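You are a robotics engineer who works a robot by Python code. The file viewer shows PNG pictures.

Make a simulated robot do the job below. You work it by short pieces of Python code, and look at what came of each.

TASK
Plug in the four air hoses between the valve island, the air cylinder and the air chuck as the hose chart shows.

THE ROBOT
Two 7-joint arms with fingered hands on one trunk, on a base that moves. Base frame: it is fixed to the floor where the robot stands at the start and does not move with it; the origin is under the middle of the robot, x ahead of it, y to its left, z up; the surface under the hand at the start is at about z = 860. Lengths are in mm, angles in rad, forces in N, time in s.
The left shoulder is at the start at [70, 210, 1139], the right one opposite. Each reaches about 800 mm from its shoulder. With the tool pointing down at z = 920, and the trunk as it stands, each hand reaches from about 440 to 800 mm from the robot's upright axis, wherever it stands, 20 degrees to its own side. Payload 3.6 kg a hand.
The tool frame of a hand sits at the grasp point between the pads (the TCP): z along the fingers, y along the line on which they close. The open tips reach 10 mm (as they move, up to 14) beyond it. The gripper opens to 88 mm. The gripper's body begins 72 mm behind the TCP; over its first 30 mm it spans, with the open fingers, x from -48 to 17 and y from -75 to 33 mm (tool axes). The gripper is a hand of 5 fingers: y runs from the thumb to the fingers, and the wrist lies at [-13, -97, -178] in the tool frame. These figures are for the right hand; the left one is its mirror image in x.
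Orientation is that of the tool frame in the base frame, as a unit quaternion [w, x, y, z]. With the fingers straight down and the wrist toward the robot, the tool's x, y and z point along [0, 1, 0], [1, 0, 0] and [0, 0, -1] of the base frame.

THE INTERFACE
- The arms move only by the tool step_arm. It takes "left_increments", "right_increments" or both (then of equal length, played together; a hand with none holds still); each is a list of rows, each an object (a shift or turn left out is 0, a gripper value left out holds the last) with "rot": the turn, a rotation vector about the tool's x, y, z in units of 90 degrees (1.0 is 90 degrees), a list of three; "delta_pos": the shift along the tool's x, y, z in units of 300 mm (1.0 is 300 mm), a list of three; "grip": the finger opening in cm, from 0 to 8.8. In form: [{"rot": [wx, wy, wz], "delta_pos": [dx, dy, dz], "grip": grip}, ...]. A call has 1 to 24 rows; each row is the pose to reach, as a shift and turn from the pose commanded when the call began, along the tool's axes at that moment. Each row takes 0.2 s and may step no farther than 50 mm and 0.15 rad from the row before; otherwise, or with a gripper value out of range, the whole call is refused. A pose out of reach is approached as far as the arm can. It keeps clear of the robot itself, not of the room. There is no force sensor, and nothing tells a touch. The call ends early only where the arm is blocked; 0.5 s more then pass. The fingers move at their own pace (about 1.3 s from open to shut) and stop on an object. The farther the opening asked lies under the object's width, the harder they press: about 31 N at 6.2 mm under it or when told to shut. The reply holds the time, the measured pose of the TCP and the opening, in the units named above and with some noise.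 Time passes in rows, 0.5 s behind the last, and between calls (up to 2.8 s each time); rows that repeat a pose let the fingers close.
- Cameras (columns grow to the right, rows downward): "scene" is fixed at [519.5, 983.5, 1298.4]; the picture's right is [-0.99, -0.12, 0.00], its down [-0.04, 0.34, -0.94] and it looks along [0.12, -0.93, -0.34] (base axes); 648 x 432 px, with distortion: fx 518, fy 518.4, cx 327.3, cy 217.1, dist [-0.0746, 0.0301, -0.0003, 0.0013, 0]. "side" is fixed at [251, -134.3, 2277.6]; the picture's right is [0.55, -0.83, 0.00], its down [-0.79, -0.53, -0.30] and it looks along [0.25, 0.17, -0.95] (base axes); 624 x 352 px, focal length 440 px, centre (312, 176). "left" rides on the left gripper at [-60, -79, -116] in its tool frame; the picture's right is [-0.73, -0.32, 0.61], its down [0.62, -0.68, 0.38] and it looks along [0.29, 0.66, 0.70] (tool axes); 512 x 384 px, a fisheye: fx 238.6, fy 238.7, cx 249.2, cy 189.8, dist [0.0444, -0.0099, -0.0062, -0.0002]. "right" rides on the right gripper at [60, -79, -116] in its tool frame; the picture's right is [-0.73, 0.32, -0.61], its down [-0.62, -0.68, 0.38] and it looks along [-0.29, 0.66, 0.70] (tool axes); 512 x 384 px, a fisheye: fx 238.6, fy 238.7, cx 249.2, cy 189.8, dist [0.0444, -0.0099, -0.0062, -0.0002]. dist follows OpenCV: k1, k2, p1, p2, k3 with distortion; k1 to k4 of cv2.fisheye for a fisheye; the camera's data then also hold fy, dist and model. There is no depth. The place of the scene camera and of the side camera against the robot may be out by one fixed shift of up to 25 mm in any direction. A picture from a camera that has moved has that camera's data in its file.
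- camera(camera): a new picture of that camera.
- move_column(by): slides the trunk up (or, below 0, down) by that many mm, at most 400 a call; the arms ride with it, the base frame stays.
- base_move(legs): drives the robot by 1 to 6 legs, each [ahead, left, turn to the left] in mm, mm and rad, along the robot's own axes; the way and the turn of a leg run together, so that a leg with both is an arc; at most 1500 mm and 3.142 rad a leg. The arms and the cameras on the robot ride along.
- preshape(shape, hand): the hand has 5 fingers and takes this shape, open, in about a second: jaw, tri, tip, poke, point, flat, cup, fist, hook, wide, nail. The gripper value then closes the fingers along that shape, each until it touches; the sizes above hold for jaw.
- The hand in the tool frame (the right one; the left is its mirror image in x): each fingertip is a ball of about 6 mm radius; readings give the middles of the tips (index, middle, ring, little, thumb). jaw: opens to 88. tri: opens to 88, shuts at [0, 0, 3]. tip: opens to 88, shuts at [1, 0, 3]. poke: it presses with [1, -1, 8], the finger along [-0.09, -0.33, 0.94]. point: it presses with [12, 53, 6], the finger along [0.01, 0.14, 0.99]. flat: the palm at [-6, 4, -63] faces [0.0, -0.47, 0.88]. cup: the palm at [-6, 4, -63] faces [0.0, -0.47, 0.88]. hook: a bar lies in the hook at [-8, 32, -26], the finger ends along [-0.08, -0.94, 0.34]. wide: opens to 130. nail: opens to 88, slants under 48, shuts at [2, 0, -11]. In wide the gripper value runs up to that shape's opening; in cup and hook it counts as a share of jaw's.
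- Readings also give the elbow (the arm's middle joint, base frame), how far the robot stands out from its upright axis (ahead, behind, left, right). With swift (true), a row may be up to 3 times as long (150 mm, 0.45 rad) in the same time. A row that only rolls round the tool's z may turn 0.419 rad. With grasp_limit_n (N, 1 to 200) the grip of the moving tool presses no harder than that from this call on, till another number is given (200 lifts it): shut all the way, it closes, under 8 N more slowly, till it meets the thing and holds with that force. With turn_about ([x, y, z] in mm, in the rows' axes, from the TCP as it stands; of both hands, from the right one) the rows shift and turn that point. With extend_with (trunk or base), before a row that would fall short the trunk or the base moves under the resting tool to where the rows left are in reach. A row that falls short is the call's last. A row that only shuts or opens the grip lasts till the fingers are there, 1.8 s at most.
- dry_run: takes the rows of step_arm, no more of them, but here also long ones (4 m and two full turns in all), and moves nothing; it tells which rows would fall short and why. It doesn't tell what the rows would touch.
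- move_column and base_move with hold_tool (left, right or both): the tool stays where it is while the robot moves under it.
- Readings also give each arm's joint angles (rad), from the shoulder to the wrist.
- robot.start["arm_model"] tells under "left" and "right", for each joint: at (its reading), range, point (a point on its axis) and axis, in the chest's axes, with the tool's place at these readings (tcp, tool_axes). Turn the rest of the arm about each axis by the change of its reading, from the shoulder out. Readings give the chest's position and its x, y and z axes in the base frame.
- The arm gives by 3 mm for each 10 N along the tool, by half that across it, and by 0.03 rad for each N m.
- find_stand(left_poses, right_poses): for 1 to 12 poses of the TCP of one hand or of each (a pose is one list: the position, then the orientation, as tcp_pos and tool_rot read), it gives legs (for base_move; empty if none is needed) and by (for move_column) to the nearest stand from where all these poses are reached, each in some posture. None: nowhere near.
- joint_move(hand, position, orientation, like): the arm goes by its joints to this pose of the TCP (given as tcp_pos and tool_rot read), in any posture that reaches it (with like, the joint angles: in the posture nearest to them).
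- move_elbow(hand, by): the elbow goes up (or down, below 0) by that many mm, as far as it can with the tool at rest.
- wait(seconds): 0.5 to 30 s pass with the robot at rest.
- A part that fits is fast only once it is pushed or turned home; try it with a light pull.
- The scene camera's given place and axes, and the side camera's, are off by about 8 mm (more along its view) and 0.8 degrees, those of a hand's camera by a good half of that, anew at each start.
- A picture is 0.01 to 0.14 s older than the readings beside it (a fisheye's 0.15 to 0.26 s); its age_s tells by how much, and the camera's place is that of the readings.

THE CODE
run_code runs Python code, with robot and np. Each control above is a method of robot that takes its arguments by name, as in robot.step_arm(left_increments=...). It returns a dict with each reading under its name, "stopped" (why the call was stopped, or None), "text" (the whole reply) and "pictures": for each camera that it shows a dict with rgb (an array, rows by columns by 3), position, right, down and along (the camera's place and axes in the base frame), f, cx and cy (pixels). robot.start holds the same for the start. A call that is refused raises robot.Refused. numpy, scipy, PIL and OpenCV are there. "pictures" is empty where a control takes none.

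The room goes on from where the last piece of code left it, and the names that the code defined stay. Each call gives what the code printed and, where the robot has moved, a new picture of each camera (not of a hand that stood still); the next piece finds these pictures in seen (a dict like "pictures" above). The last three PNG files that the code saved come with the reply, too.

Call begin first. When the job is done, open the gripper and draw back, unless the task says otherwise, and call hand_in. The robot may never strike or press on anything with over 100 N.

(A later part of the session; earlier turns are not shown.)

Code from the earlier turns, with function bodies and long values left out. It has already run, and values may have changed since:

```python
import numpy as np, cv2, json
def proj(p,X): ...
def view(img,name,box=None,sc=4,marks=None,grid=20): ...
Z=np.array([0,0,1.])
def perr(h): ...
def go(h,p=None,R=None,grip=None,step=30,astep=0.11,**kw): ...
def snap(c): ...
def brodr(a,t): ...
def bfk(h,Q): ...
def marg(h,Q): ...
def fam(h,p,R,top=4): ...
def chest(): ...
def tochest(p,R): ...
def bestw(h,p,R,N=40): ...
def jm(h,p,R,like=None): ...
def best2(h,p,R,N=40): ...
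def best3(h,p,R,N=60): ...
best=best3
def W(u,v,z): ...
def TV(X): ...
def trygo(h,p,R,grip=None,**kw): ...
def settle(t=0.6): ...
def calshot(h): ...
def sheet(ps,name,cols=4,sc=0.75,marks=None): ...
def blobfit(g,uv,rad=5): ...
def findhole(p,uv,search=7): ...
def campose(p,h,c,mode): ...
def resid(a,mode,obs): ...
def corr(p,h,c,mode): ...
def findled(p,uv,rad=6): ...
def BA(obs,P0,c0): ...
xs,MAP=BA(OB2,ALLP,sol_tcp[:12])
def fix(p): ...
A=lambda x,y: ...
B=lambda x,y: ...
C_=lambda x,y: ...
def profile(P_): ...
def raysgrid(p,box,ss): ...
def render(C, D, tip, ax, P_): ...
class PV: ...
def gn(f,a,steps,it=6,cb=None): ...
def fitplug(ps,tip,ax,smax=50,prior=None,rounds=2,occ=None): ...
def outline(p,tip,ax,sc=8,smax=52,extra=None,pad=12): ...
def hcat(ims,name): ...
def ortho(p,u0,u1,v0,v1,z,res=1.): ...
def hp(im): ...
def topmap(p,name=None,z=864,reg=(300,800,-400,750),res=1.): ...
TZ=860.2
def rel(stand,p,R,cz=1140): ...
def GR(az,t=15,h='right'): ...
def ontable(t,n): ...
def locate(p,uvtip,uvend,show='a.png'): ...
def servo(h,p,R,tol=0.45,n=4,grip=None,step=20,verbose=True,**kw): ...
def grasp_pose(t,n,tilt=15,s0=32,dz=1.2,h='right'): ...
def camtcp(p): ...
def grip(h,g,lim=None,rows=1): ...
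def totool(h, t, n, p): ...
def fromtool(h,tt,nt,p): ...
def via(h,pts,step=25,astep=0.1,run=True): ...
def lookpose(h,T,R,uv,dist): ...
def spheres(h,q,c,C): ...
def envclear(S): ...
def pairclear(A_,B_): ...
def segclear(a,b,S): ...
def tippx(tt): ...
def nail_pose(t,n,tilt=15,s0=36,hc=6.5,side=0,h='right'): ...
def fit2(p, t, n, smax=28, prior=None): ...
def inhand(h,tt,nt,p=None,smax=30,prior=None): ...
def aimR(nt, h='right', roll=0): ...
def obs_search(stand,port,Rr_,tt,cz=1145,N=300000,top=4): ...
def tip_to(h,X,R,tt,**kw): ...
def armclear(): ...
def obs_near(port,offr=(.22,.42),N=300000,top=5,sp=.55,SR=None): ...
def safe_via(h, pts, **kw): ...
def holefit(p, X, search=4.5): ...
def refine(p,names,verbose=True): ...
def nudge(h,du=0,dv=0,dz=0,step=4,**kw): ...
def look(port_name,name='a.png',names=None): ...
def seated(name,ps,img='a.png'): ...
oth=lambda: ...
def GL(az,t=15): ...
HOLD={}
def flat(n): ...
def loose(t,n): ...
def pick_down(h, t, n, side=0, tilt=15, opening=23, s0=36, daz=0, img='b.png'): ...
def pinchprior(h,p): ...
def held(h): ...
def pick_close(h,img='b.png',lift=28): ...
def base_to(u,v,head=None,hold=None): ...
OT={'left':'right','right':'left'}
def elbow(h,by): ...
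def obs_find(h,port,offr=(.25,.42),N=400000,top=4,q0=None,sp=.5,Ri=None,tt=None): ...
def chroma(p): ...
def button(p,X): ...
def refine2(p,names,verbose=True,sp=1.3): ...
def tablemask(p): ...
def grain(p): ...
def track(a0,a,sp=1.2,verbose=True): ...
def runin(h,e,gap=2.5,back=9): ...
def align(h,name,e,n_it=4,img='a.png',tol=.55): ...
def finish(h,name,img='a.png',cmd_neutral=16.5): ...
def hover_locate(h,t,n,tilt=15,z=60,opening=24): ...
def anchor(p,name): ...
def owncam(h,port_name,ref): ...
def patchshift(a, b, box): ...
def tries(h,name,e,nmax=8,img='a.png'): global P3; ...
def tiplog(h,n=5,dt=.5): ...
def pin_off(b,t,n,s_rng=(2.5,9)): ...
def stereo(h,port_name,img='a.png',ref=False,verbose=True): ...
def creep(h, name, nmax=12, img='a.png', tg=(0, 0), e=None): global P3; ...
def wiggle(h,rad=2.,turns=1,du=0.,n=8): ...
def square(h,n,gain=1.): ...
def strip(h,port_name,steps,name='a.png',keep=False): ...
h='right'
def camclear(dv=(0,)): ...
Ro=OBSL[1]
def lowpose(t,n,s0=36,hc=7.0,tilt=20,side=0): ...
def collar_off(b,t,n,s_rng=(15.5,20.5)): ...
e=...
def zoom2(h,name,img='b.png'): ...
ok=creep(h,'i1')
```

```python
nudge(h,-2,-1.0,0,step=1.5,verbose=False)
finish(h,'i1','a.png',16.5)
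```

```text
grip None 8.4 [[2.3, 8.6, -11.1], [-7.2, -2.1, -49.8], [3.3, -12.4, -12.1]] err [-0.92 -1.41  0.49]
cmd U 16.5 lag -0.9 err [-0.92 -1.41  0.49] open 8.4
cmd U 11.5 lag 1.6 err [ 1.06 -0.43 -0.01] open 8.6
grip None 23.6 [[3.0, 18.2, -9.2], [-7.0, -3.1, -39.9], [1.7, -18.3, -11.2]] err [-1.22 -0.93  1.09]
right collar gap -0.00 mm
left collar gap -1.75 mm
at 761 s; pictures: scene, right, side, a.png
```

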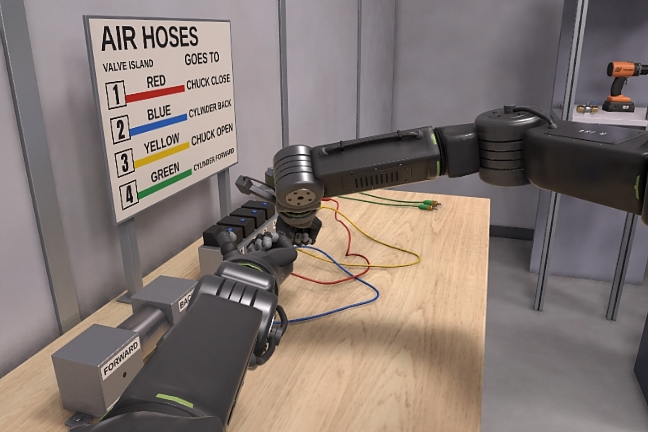

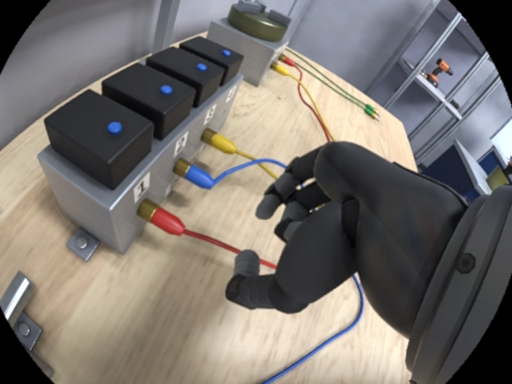

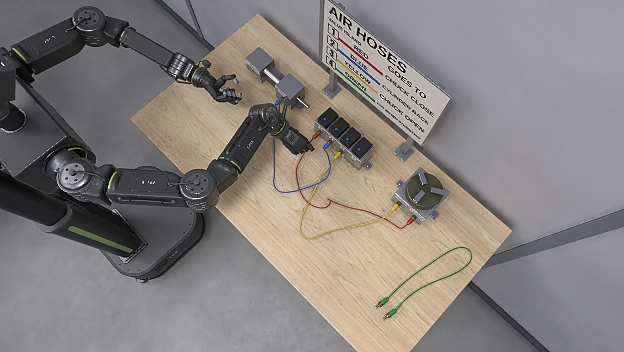

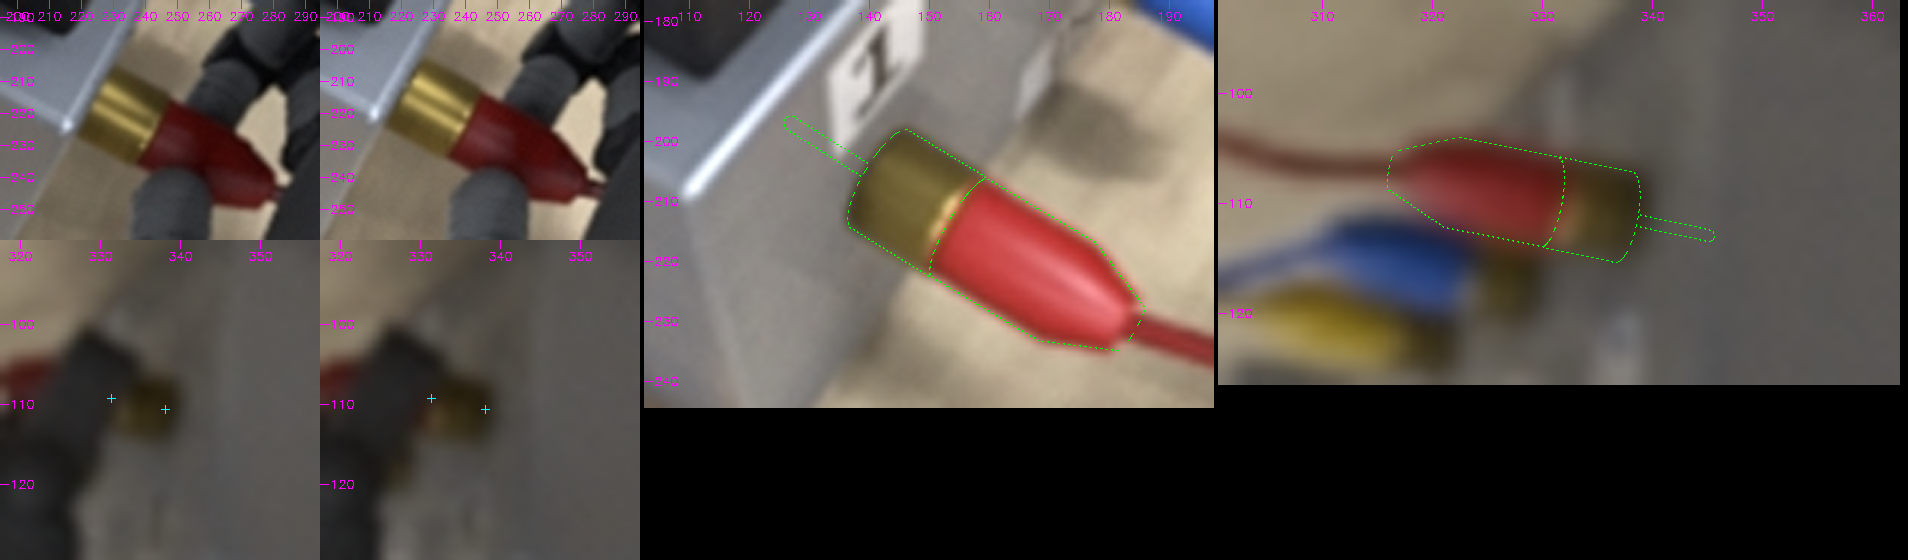

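```python
safe_via('left',[(W(570,880,1040),Ro)])
safe_via(h,[(W(560,330,1000),GR(40,20)),(W(500,330,1000),GR(70,20))])
g0=fix(snap(h));s=snap('scene')
hcat([view(s['rgb'],None,(200,180,480,360),4,None,20)],'c.png')
topmap(snap('side'),'a.png')
```

```text
path clear env 124 other 76
left at [ 716.1  764.9 1040.7] err [-0.19 -0.75  0.7 ] [-0.09 -0.01 -0.  ] open 24.4 q [ 1.84  0.94 -2.31  1.86 -2.37 -0.64  1.5 ]
path clear env 71 other 398
right at [ 550.6  235.4 1000.3] err [ 0.23 -1.23  0.3 ] [-0.06  0.15  0.13] open 23.6 q [ 1.6   1.67 -1.59  1.85  1.49 -0.86  0.66]
at 768 s; pictures: scene, right, left, side, c.png, a.png
```

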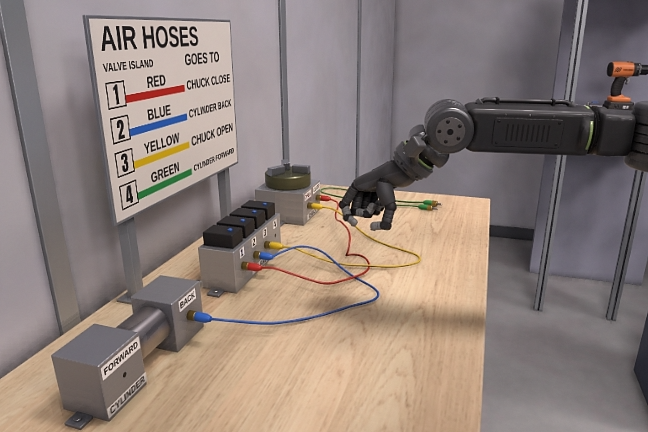

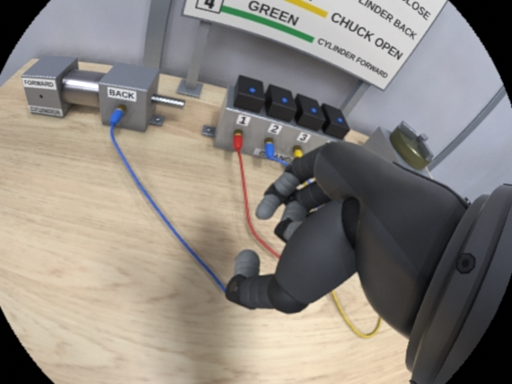

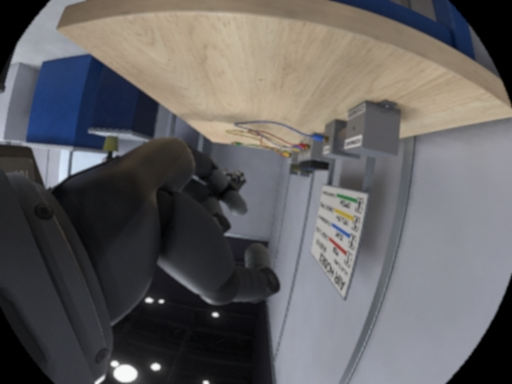

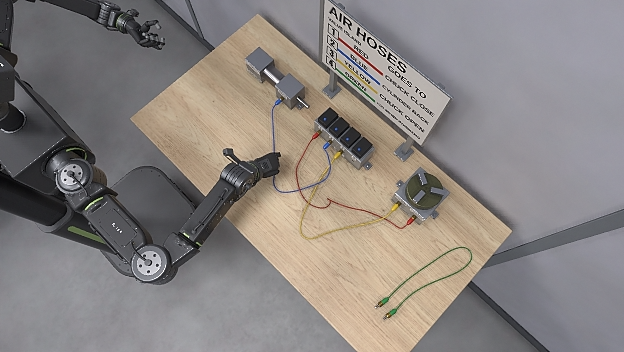

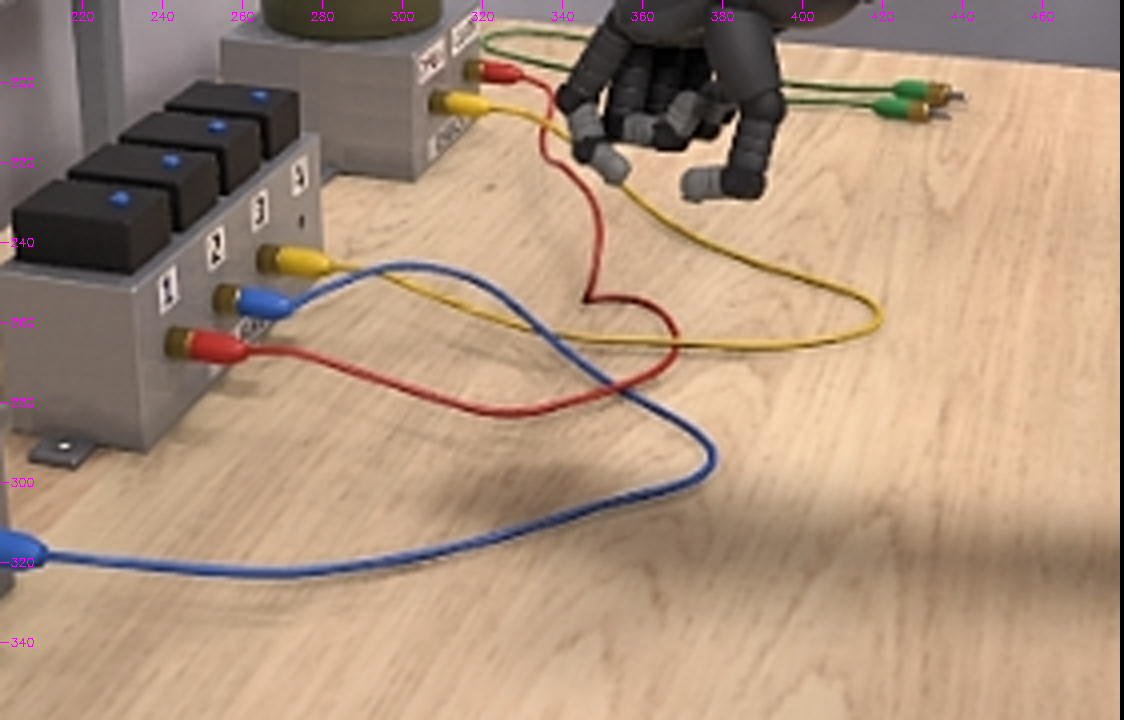

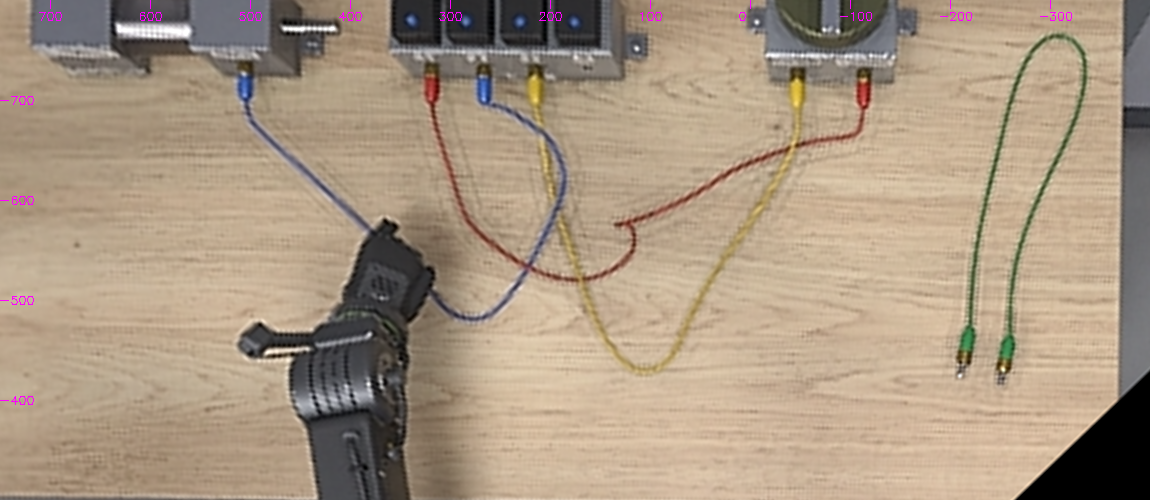

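```python
gR=GR(90,20);c=W(484,277,TZ+7);gp=c-gR@np.array([2,0,-11.])
via(h,[(gp+Z*60,gR),(gp+Z*22,gR)],step=15);grip(h,22);settle(.5)
g2=fix(snap(h))
hcat([view(g2['rgb'],None,(150,130,350,330),4,proj(g2,[W(484,277,TZ+2.5),W(474,277,TZ+2.5),W(494,277,TZ+2.5),W(484,297,TZ+2.5)]),10)],'a.png')
```

```text
right at [523.6 189.9 877.2] err [-2.    0.77 -0.98] [ 0.2   0.07 -0.12] open 23.6 q [ 1.41  1.56 -1.8   1.44  2.26 -0.64 -0.44]
grip None 22.5 [[1.8, 17.3, -10.4], [-7.0, -3.1, -39.9], [1.9, -17.6, -11.3]] err [-2.19  0.29 -0.78]
at 772 s; pictures: scene, right, side, a.png
```

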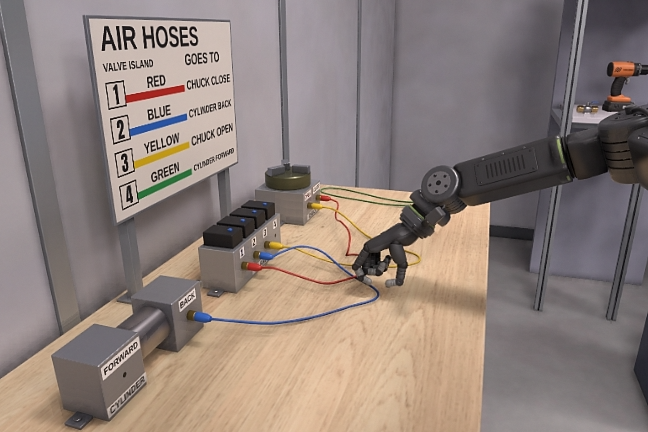

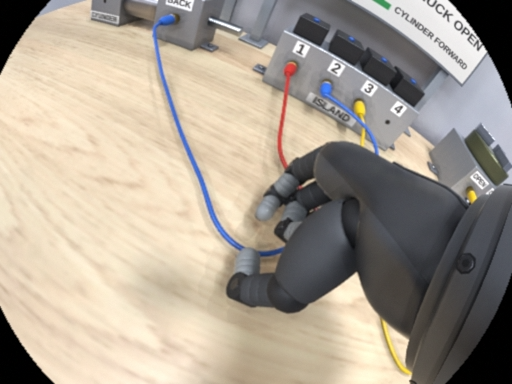

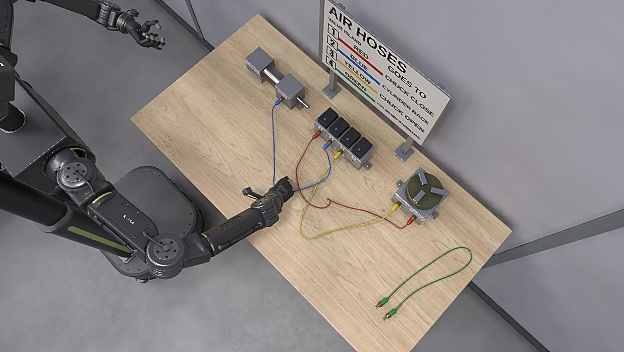

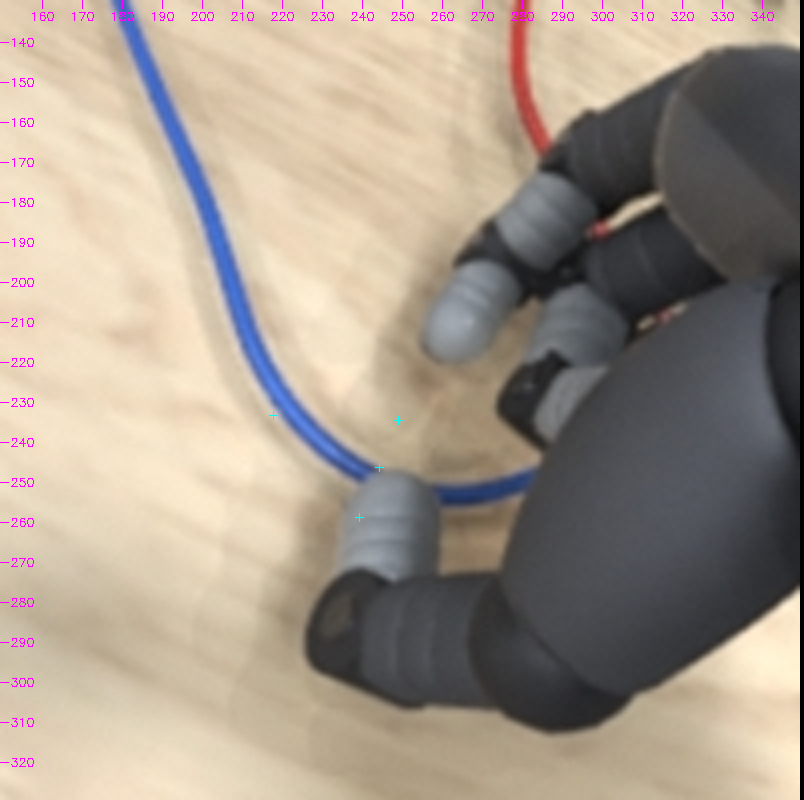

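```python
go(h,gp-Z*1.2,gR,step=4)
nudge(h,-30,20,0,step=5,verbose=False);nudge(h,-32,32,0,step=5);g3=fix(snap(h))
nudge(h,7,0,0,step=3,verbose=False);nudge(h,0,0,90,step=15);settle()
s=snap('scene');hcat([view(s['rgb'],None,(200,180,480,360),3,None,20),view(g3['rgb'],None,(150,130,350,330),2.7,None,10)],'c.png')
topmap(snap('side'),'a.png')
```

```text
right at [525.1 190.  856.6] err [-0.5   0.87  1.62] [-0.06 -0.15 -0.17] open 22.2 q [ 1.36  1.53 -1.82  1.4   2.35 -0.59 -0.52]
right at [473.8 251.4 856. ] err [0.05 0.15 1.02] [-0.06 -0.15 -0.17] open 22.4 q [ 1.29  1.74 -1.8   1.79  2.09 -0.44 -0.29]
right at [478.7 250.4 946.3] err [-1.94  0.38  1.32] [ 0.03 -0.05 -0.31] open 22.6 q [ 1.34  1.83 -1.55  1.87  1.96 -0.71 -0.06]
at 781 s; pictures: scene, right, side, c.png, a.png
```

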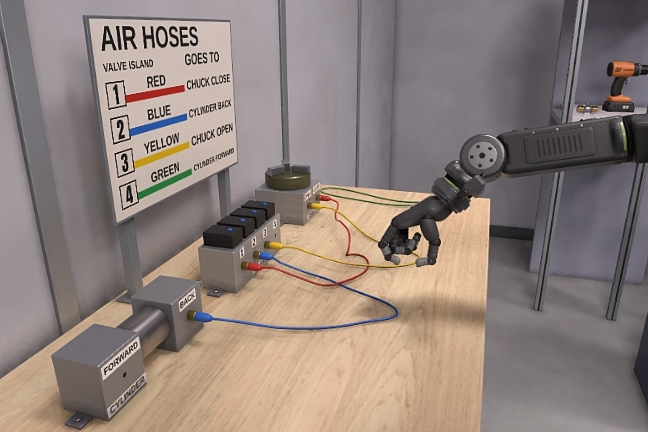

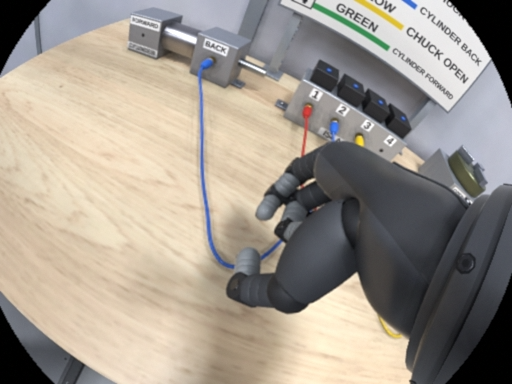

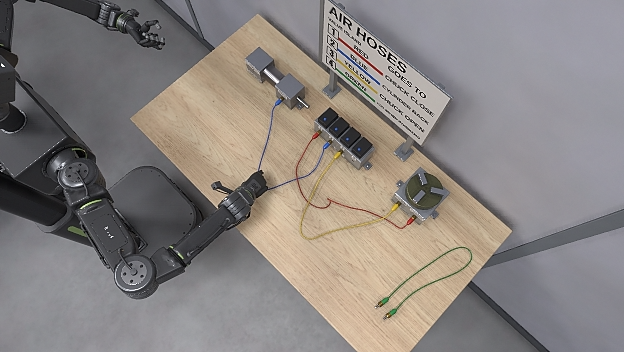

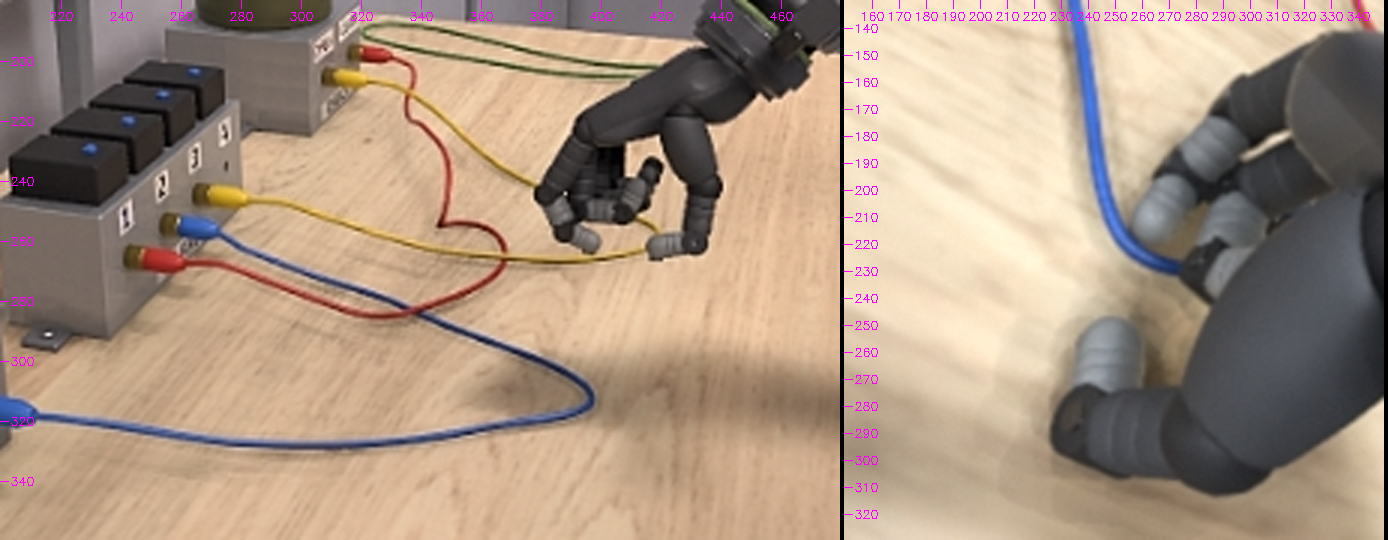

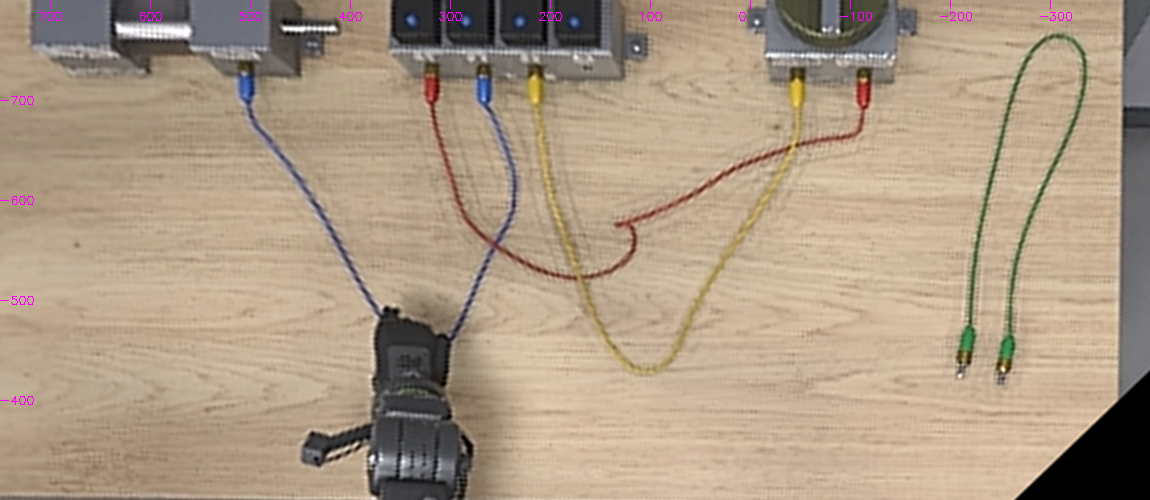

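```python
safe_via(h,[(W(470,420,1010),GR(125,20))])
for sv in (0,60,120,180):
    print(sv,[round(best(h,*rel((30,sv),p,R))[0],2) for p,R in [(W(457,-217,857),GR(172,20)),(W(457,-217,930),GR(172,20)),(W(410,-150,930),GR(130,20)),(W(410,-100,960),GR(105,20))]])
print(camclear(np.arange(0,-700,-20)))
base_to(30,70)
armclear()
```

```text
path clear env 92 other 402
right at [ 536.2  329.3 1010.1] err [-0.52 -1.21  0.1 ] [-0.06 -0.03  0.2 ] open 22.6 q [ 1.44  1.51 -1.39  1.72  2.14 -1.16 -0.41]
0 [np.float64(0.41), np.float64(0.33), np.float64(0.18), -1]
60 [np.float64(0.31), np.float64(0.21), np.float64(0.25), -1]
120 [np.float64(0.19), np.float64(0.09), np.float64(0.36), np.float64(0.06)]
180 [np.float64(0.07), -1, np.float64(0.51), np.float64(0.17)]
[54, 594]
base None U,V 27 64 head -10.9 chest z 1160.3 L [ 570.32  152.09 1040.3 ] R [ 473.33 -309.56 1011.1 ]
clear env L 116 R 151 pair 404
at 788 s; pictures: scene, right, left, side
```

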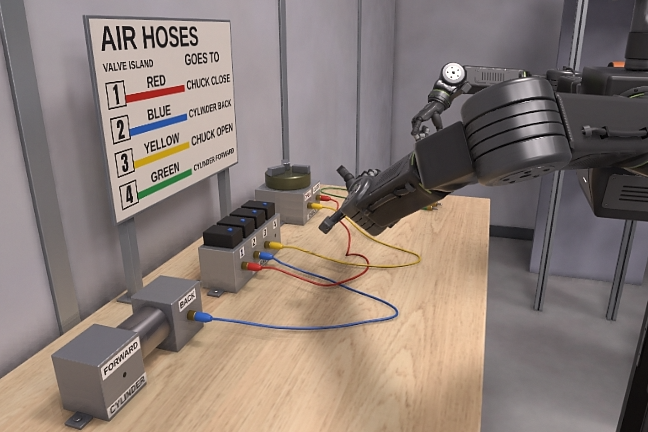

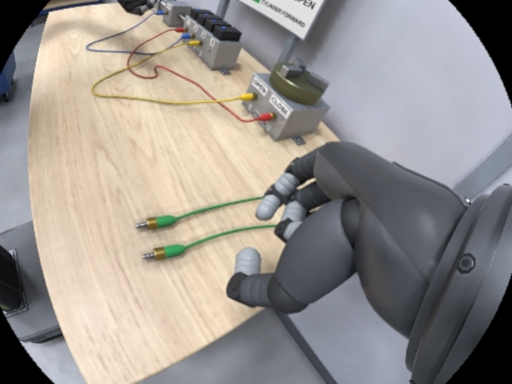

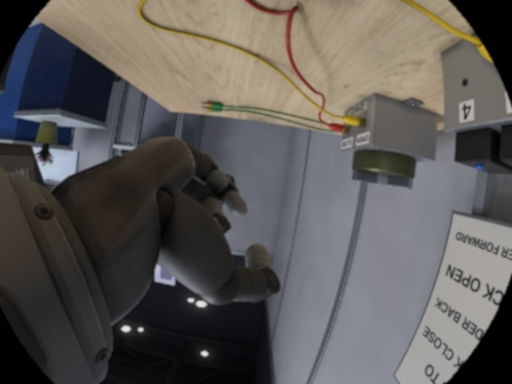

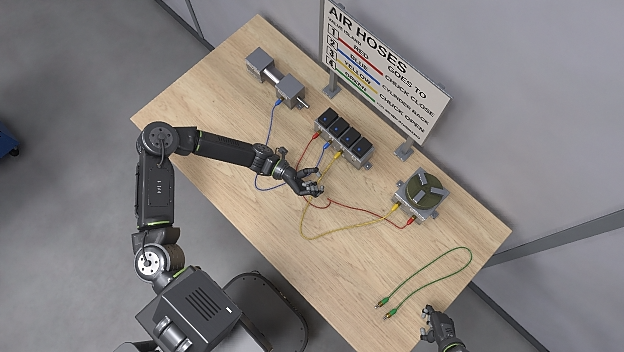

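```python
g0=fix(snap(h))
tg1,ng1=locate(g0,(135,226),(176,219),None)
tg2,ng2=locate(g0,(142,257),(186,248),None)
safe_via(h,[(W(465,-240,970),GR(150,20))])
r=hover_locate(h,tg1,ng1,tilt=20,z=48,opening=22)
if r is not None:
    tg1,ng1=r
    r=pick_down(h,tg1,ng1,side=2,tilt=20,opening=22,s0=36)
```

```text
tip [ 431.36 -204.54  866.86] az 167.1346110176873 pitch -0.9105300863371445
tip [ 423.77 -244.24  866.82] az 167.40667121382967 pitch -1.0764191542315
path clear env 109 other 327
right at [ 414.2 -317.6  969.3] err [-1.17  0.66 -0.7 ] [-0.07  0.01  0.03] open 22.6 q [ 1.36  1.33 -1.4   1.72  2.18 -1.24 -0.67]
path clear env 42 other 297
right at [ 418.8 -288.9  904.1] err [-1.11  1.87  0.42] [0.29 0.04 0.02] open 22.6 q [ 1.3   1.16 -1.49  1.61  2.19 -1.28 -0.96]
grip None 22.6 [[2.1, 17.0, -9.3], [-7.0, -3.1, -39.9], [2.0, -17.6, -12.0]] err [-1.12  1.7   0.42]
found [ 431.18 -205.09  867.54] az 167.9 pitch 0.4
moved by [-0.43 -0.91 -1.45] az 174.7 pitch -3.7
command offset [ 1.12 -0.14  2.3 ]
right at [ 422.9 -285.3  855.8] err [0.77 1.08 0.12] [-0.06  0.11  0.04] open 22.8 q [ 1.21  1.06 -1.5   1.49  2.16 -1.31 -1.12]
in tool [36.03 -0.23  1.79] [0.93 0.1  0.35] [[1.8, 17.1, -11.2], [2.0, -17.6, -12.0]]
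at 796 s; pictures: scene, right, side, b.png
```

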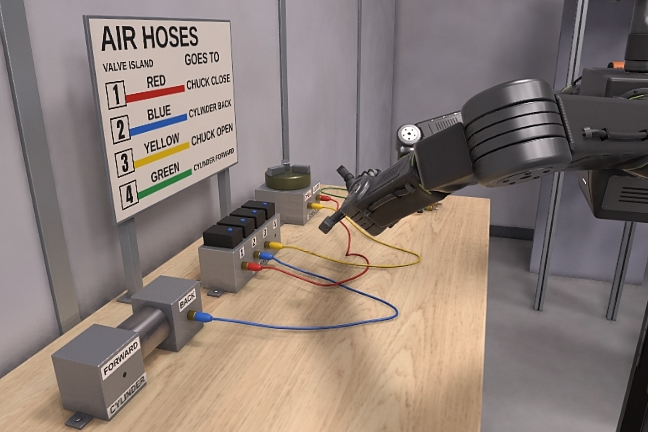

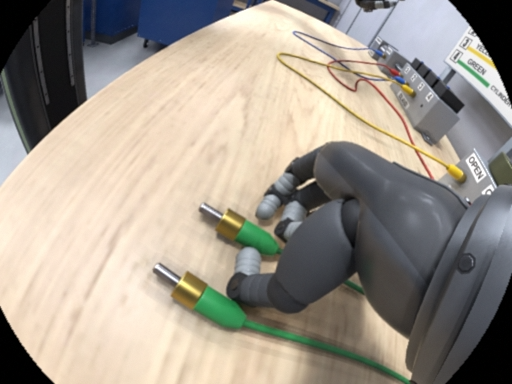

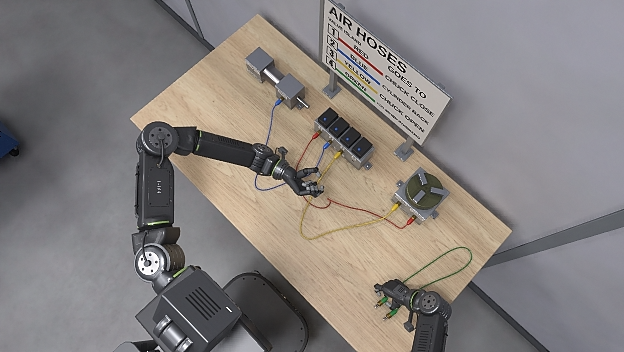

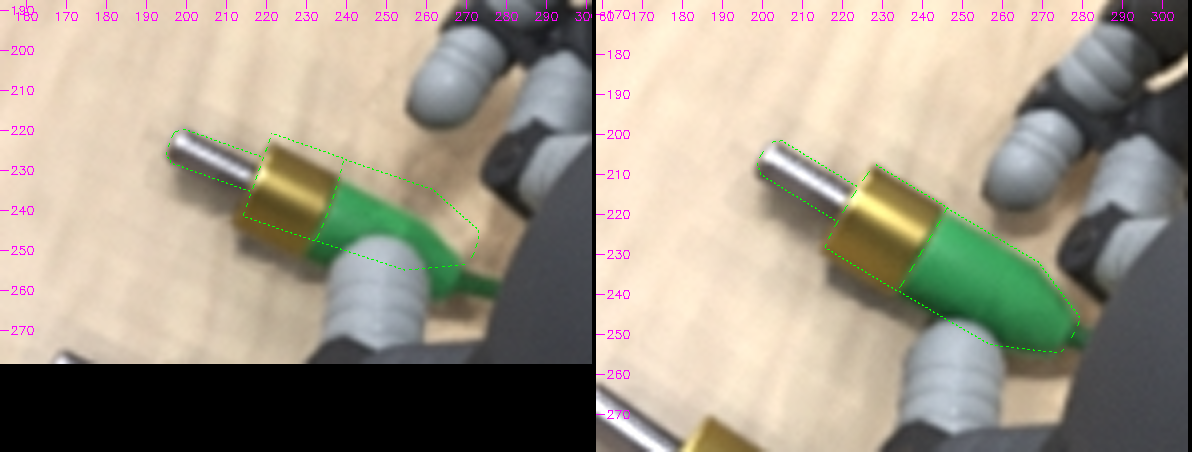

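```python
nudge(h,0,0,-2.2,step=1.5)
pick_close(h)
```

```text
right at [ 423.4 -285.7  855.5] err [1.27 0.68 2.02] [-0.2   0.02 -0.06] open 22.7 q [ 1.21  1.06 -1.5   1.49  2.16 -1.31 -1.12]
grip None 12.2 [[3.8, 10.3, -10.8], [-7.5, -3.1, -41.0], [3.4, -13.8, -12.2]] err [0.46 0.06 0.12]
in hand tip [36.97  0.86  1.47] px [200.45 202.28] yaw 4.1 pitch 22.0 finger offs [[10.4, 1.8], [-12.0, 2.1]] open 9.8
grip None 9.4 [[3.0, 8.7, -9.9], [-7.2, -3.1, -44.5], [3.3, -13.6, -11.6]] err [-0.15  0.05 -0.78]
in hand tip [36.91  0.9   1.45] px [200.58 202.28] yaw 5.0 pitch 22.6 finger offs [[10.8, 2.0], [-11.3, 1.2]] open 9.4
at 800 s; pictures: scene, right, side, b.png
```

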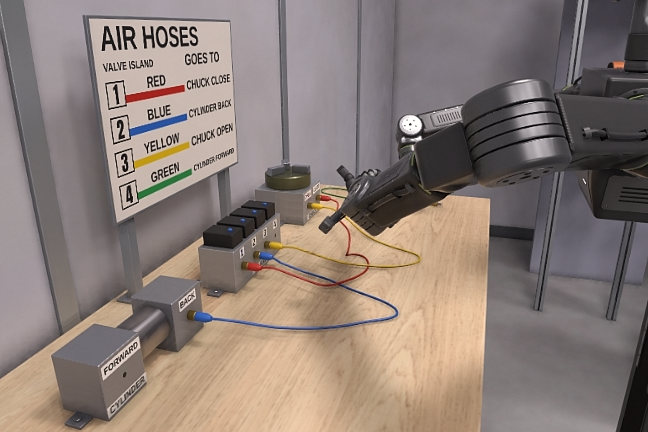

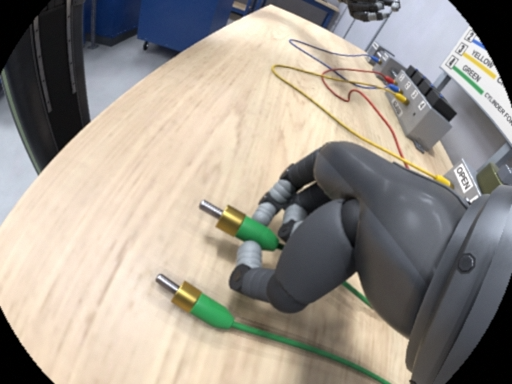

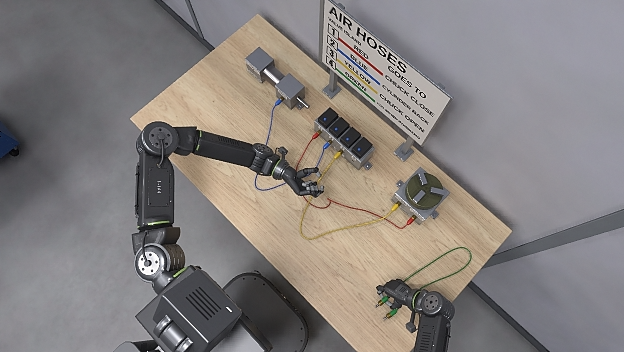

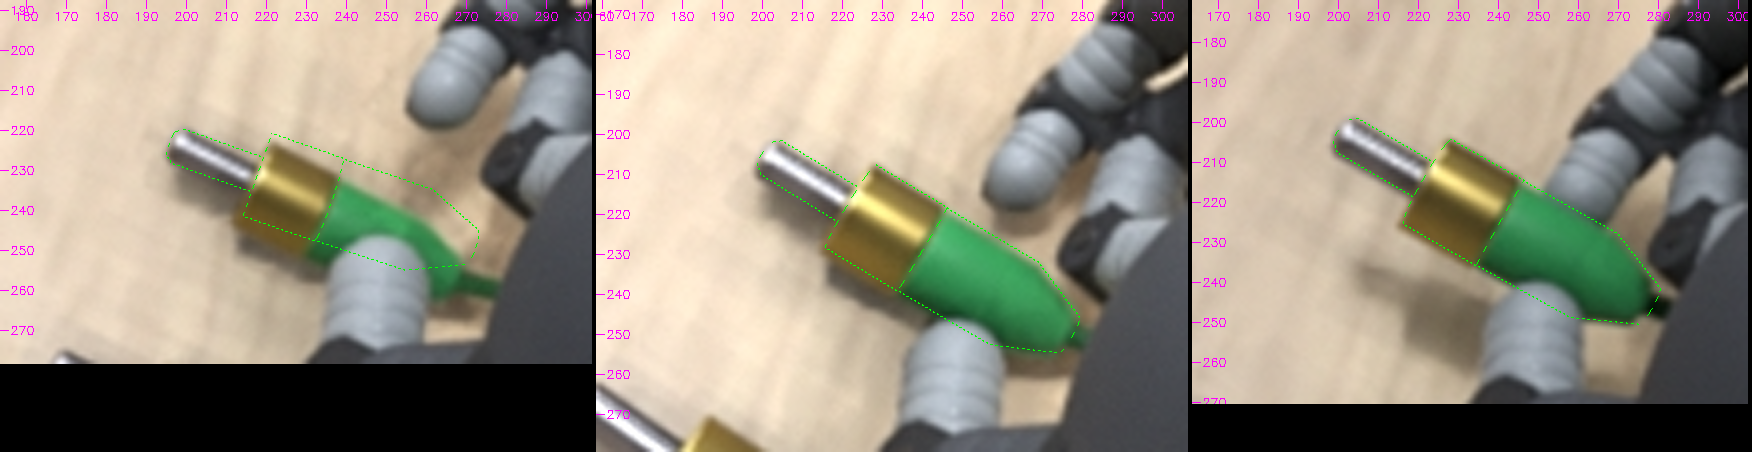

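```python
via(h,[(W(455,-195,910),GR(145,20))],step=14)
base_to(30,270,hold='right')
via(h,[(W(450,-130,925),GR(120,20)),(W(460,-60,945),GR(102,20))],step=14)
i=held(h);hcat([i],'b.png')
topmap(snap('side'),'a.png')
```

```text
right at [ 413.  -272.   909.6] err [-0.47  0.2  -0.4 ] [-0.1  -0.16  0.3 ] open 8.7 q [ 1.26  1.31 -1.48  1.85  2.08 -0.97 -0.57]
base None U,V 31 264 head -10.6 chest z 1159.8 L [ 569.87  354.69 1039.6 ] R [ 456.68 -195.1   907.8 ]
right at [ 441.5 -143.1  945.8] err [-0.7 -2.9  0.8] [-0.03 -0.26  0.09] open 8.6 q [ 1.11  1.64 -1.3   2.09  1.69 -0.68  0.26]
in hand tip [38.1  -0.93  0.17] px [198.58 202.56] yaw 2.6 pitch 20.1 finger offs [[11.3, 2.3], [-11.0, 1.7]] open 8.6
at 809 s; pictures: scene, right, left, side, b.png, a.png
```

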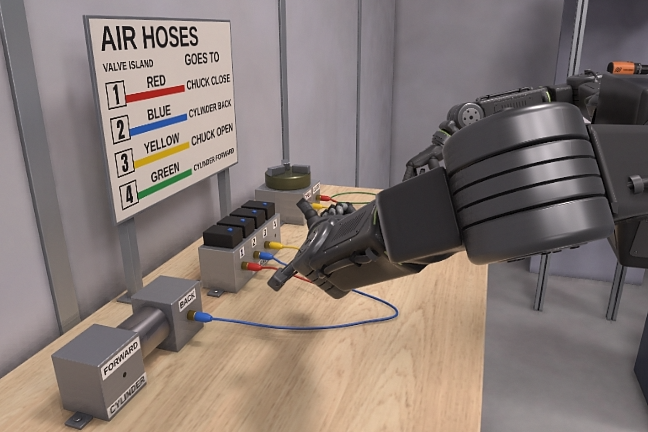

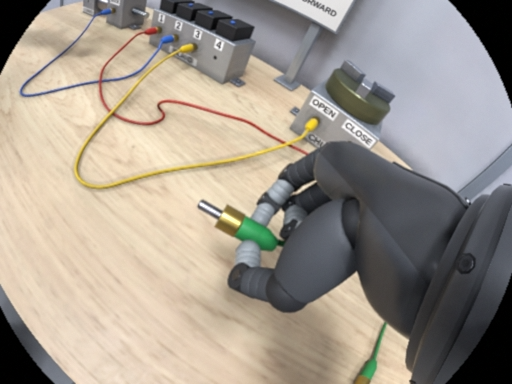

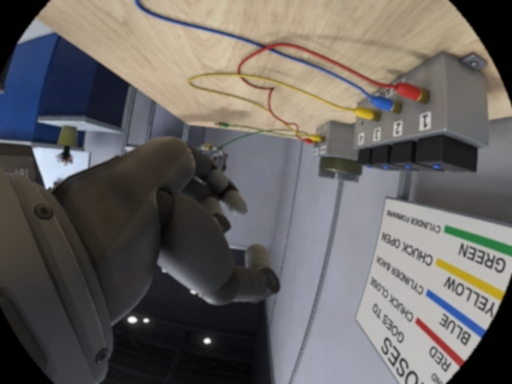

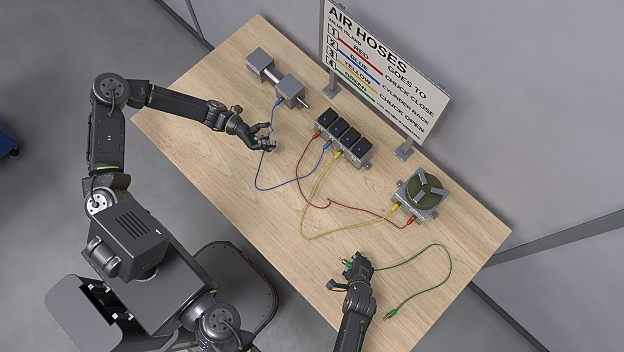

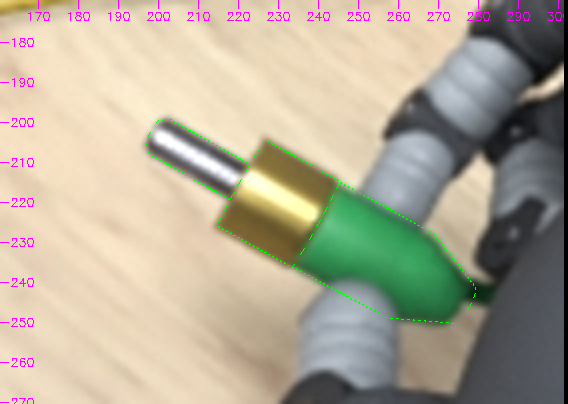

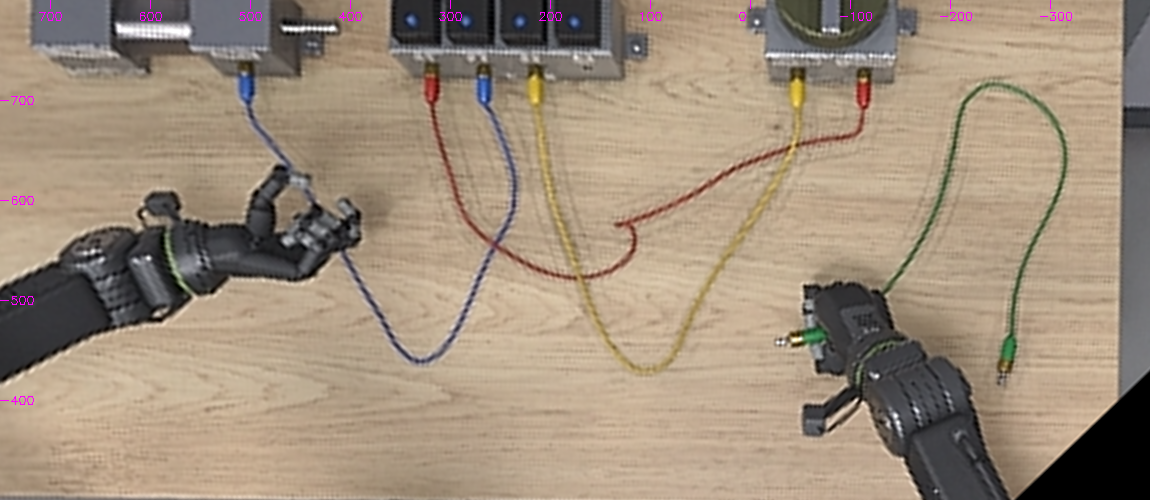

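```python
base_to(30,480,hold='right')
via(h,[(W(455,30,955),GR(100,20)),(W(465,110,960),GR(90,20))],step=14)
i=held(h);hcat([i],'b.png')
topmap(snap('side'),'a.png')
```

```text
base None U,V 26 480 head -10.7 chest z 1160.1 L [ 567.98  567.59 1039.  ] R [459.74 -65.94 945.2 ]
right at [477.6  27.2 958.7] err [ 0.49  0.95 -1.3 ] [ 0.1  -0.19 -0.01] open 9.4 q [ 0.99  1.71 -1.18  2.08  1.61 -0.65  0.46]
in hand tip [37.94 -0.15 -0.45] px [199.88 201.39] yaw 3.7 pitch 20.9 finger offs [[11.2, 1.9], [-10.6, 1.1]] open 9.4
at 817 s; pictures: scene, right, left, side, b.png, a.png
```

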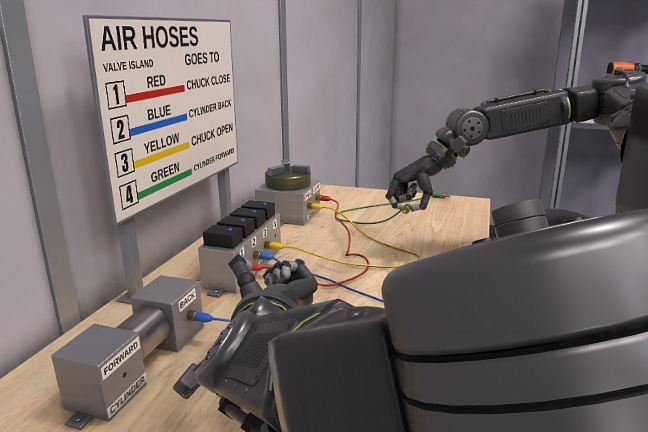

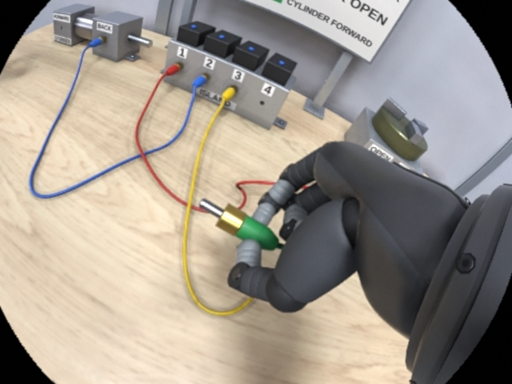

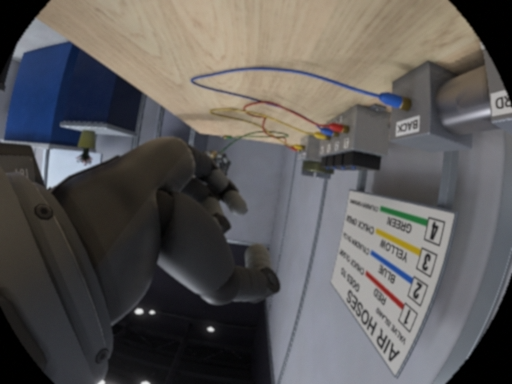

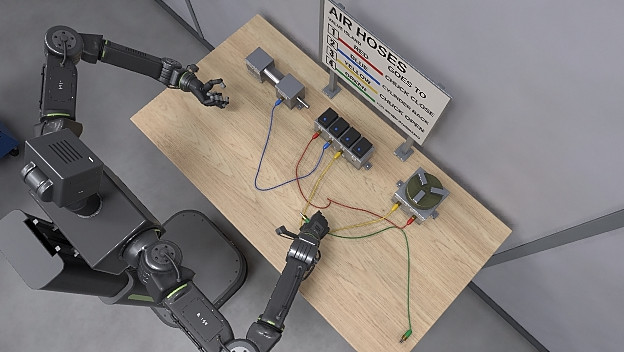

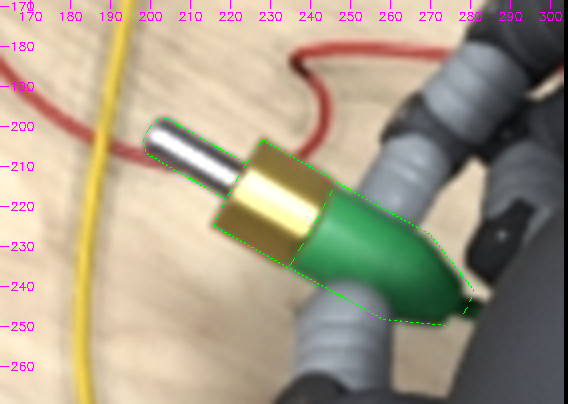

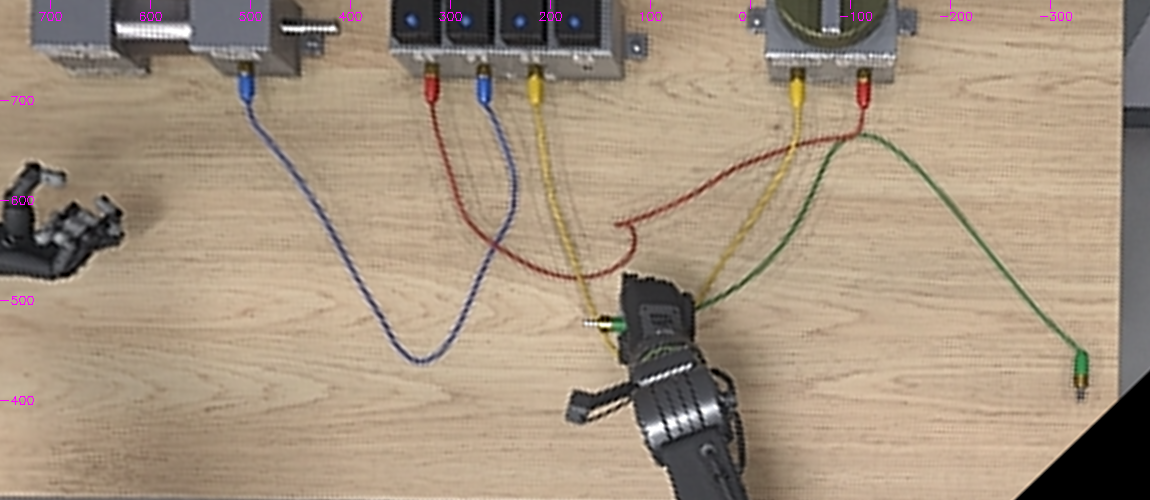

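```python
via(h,[(W(470,150,960),GR(88,20))],step=10)
topmap(snap('side'),'c.png')
base_to(30,645,hold='right')
via(h,[(W(480,200,960),GR(85,20))],step=10)
topmap(snap('side'),'a.png')
```

```text
right at [488.2  66.  960.1] err [-0.89  1.26  0.1 ] [0.16 0.11 0.23] open 9.4 q [ 0.99  1.65 -1.14  2.18  1.38 -0.71  0.76]
base None U,V 35 641 head -10.6 chest z 1159.6 L [ 573.54  732.76 1039.6 ] R [469.3  151.15 960.1 ]
right at [508.5 111.  961.5] err [ 0.75 -1.19  1.5 ] [-0.04 -0.02 -0.11] open 8.9 q [ 0.96  1.73 -1.15  1.86  1.82 -0.66  0.22]
at 824 s; pictures: scene, right, left, side, c.png, a.png
```

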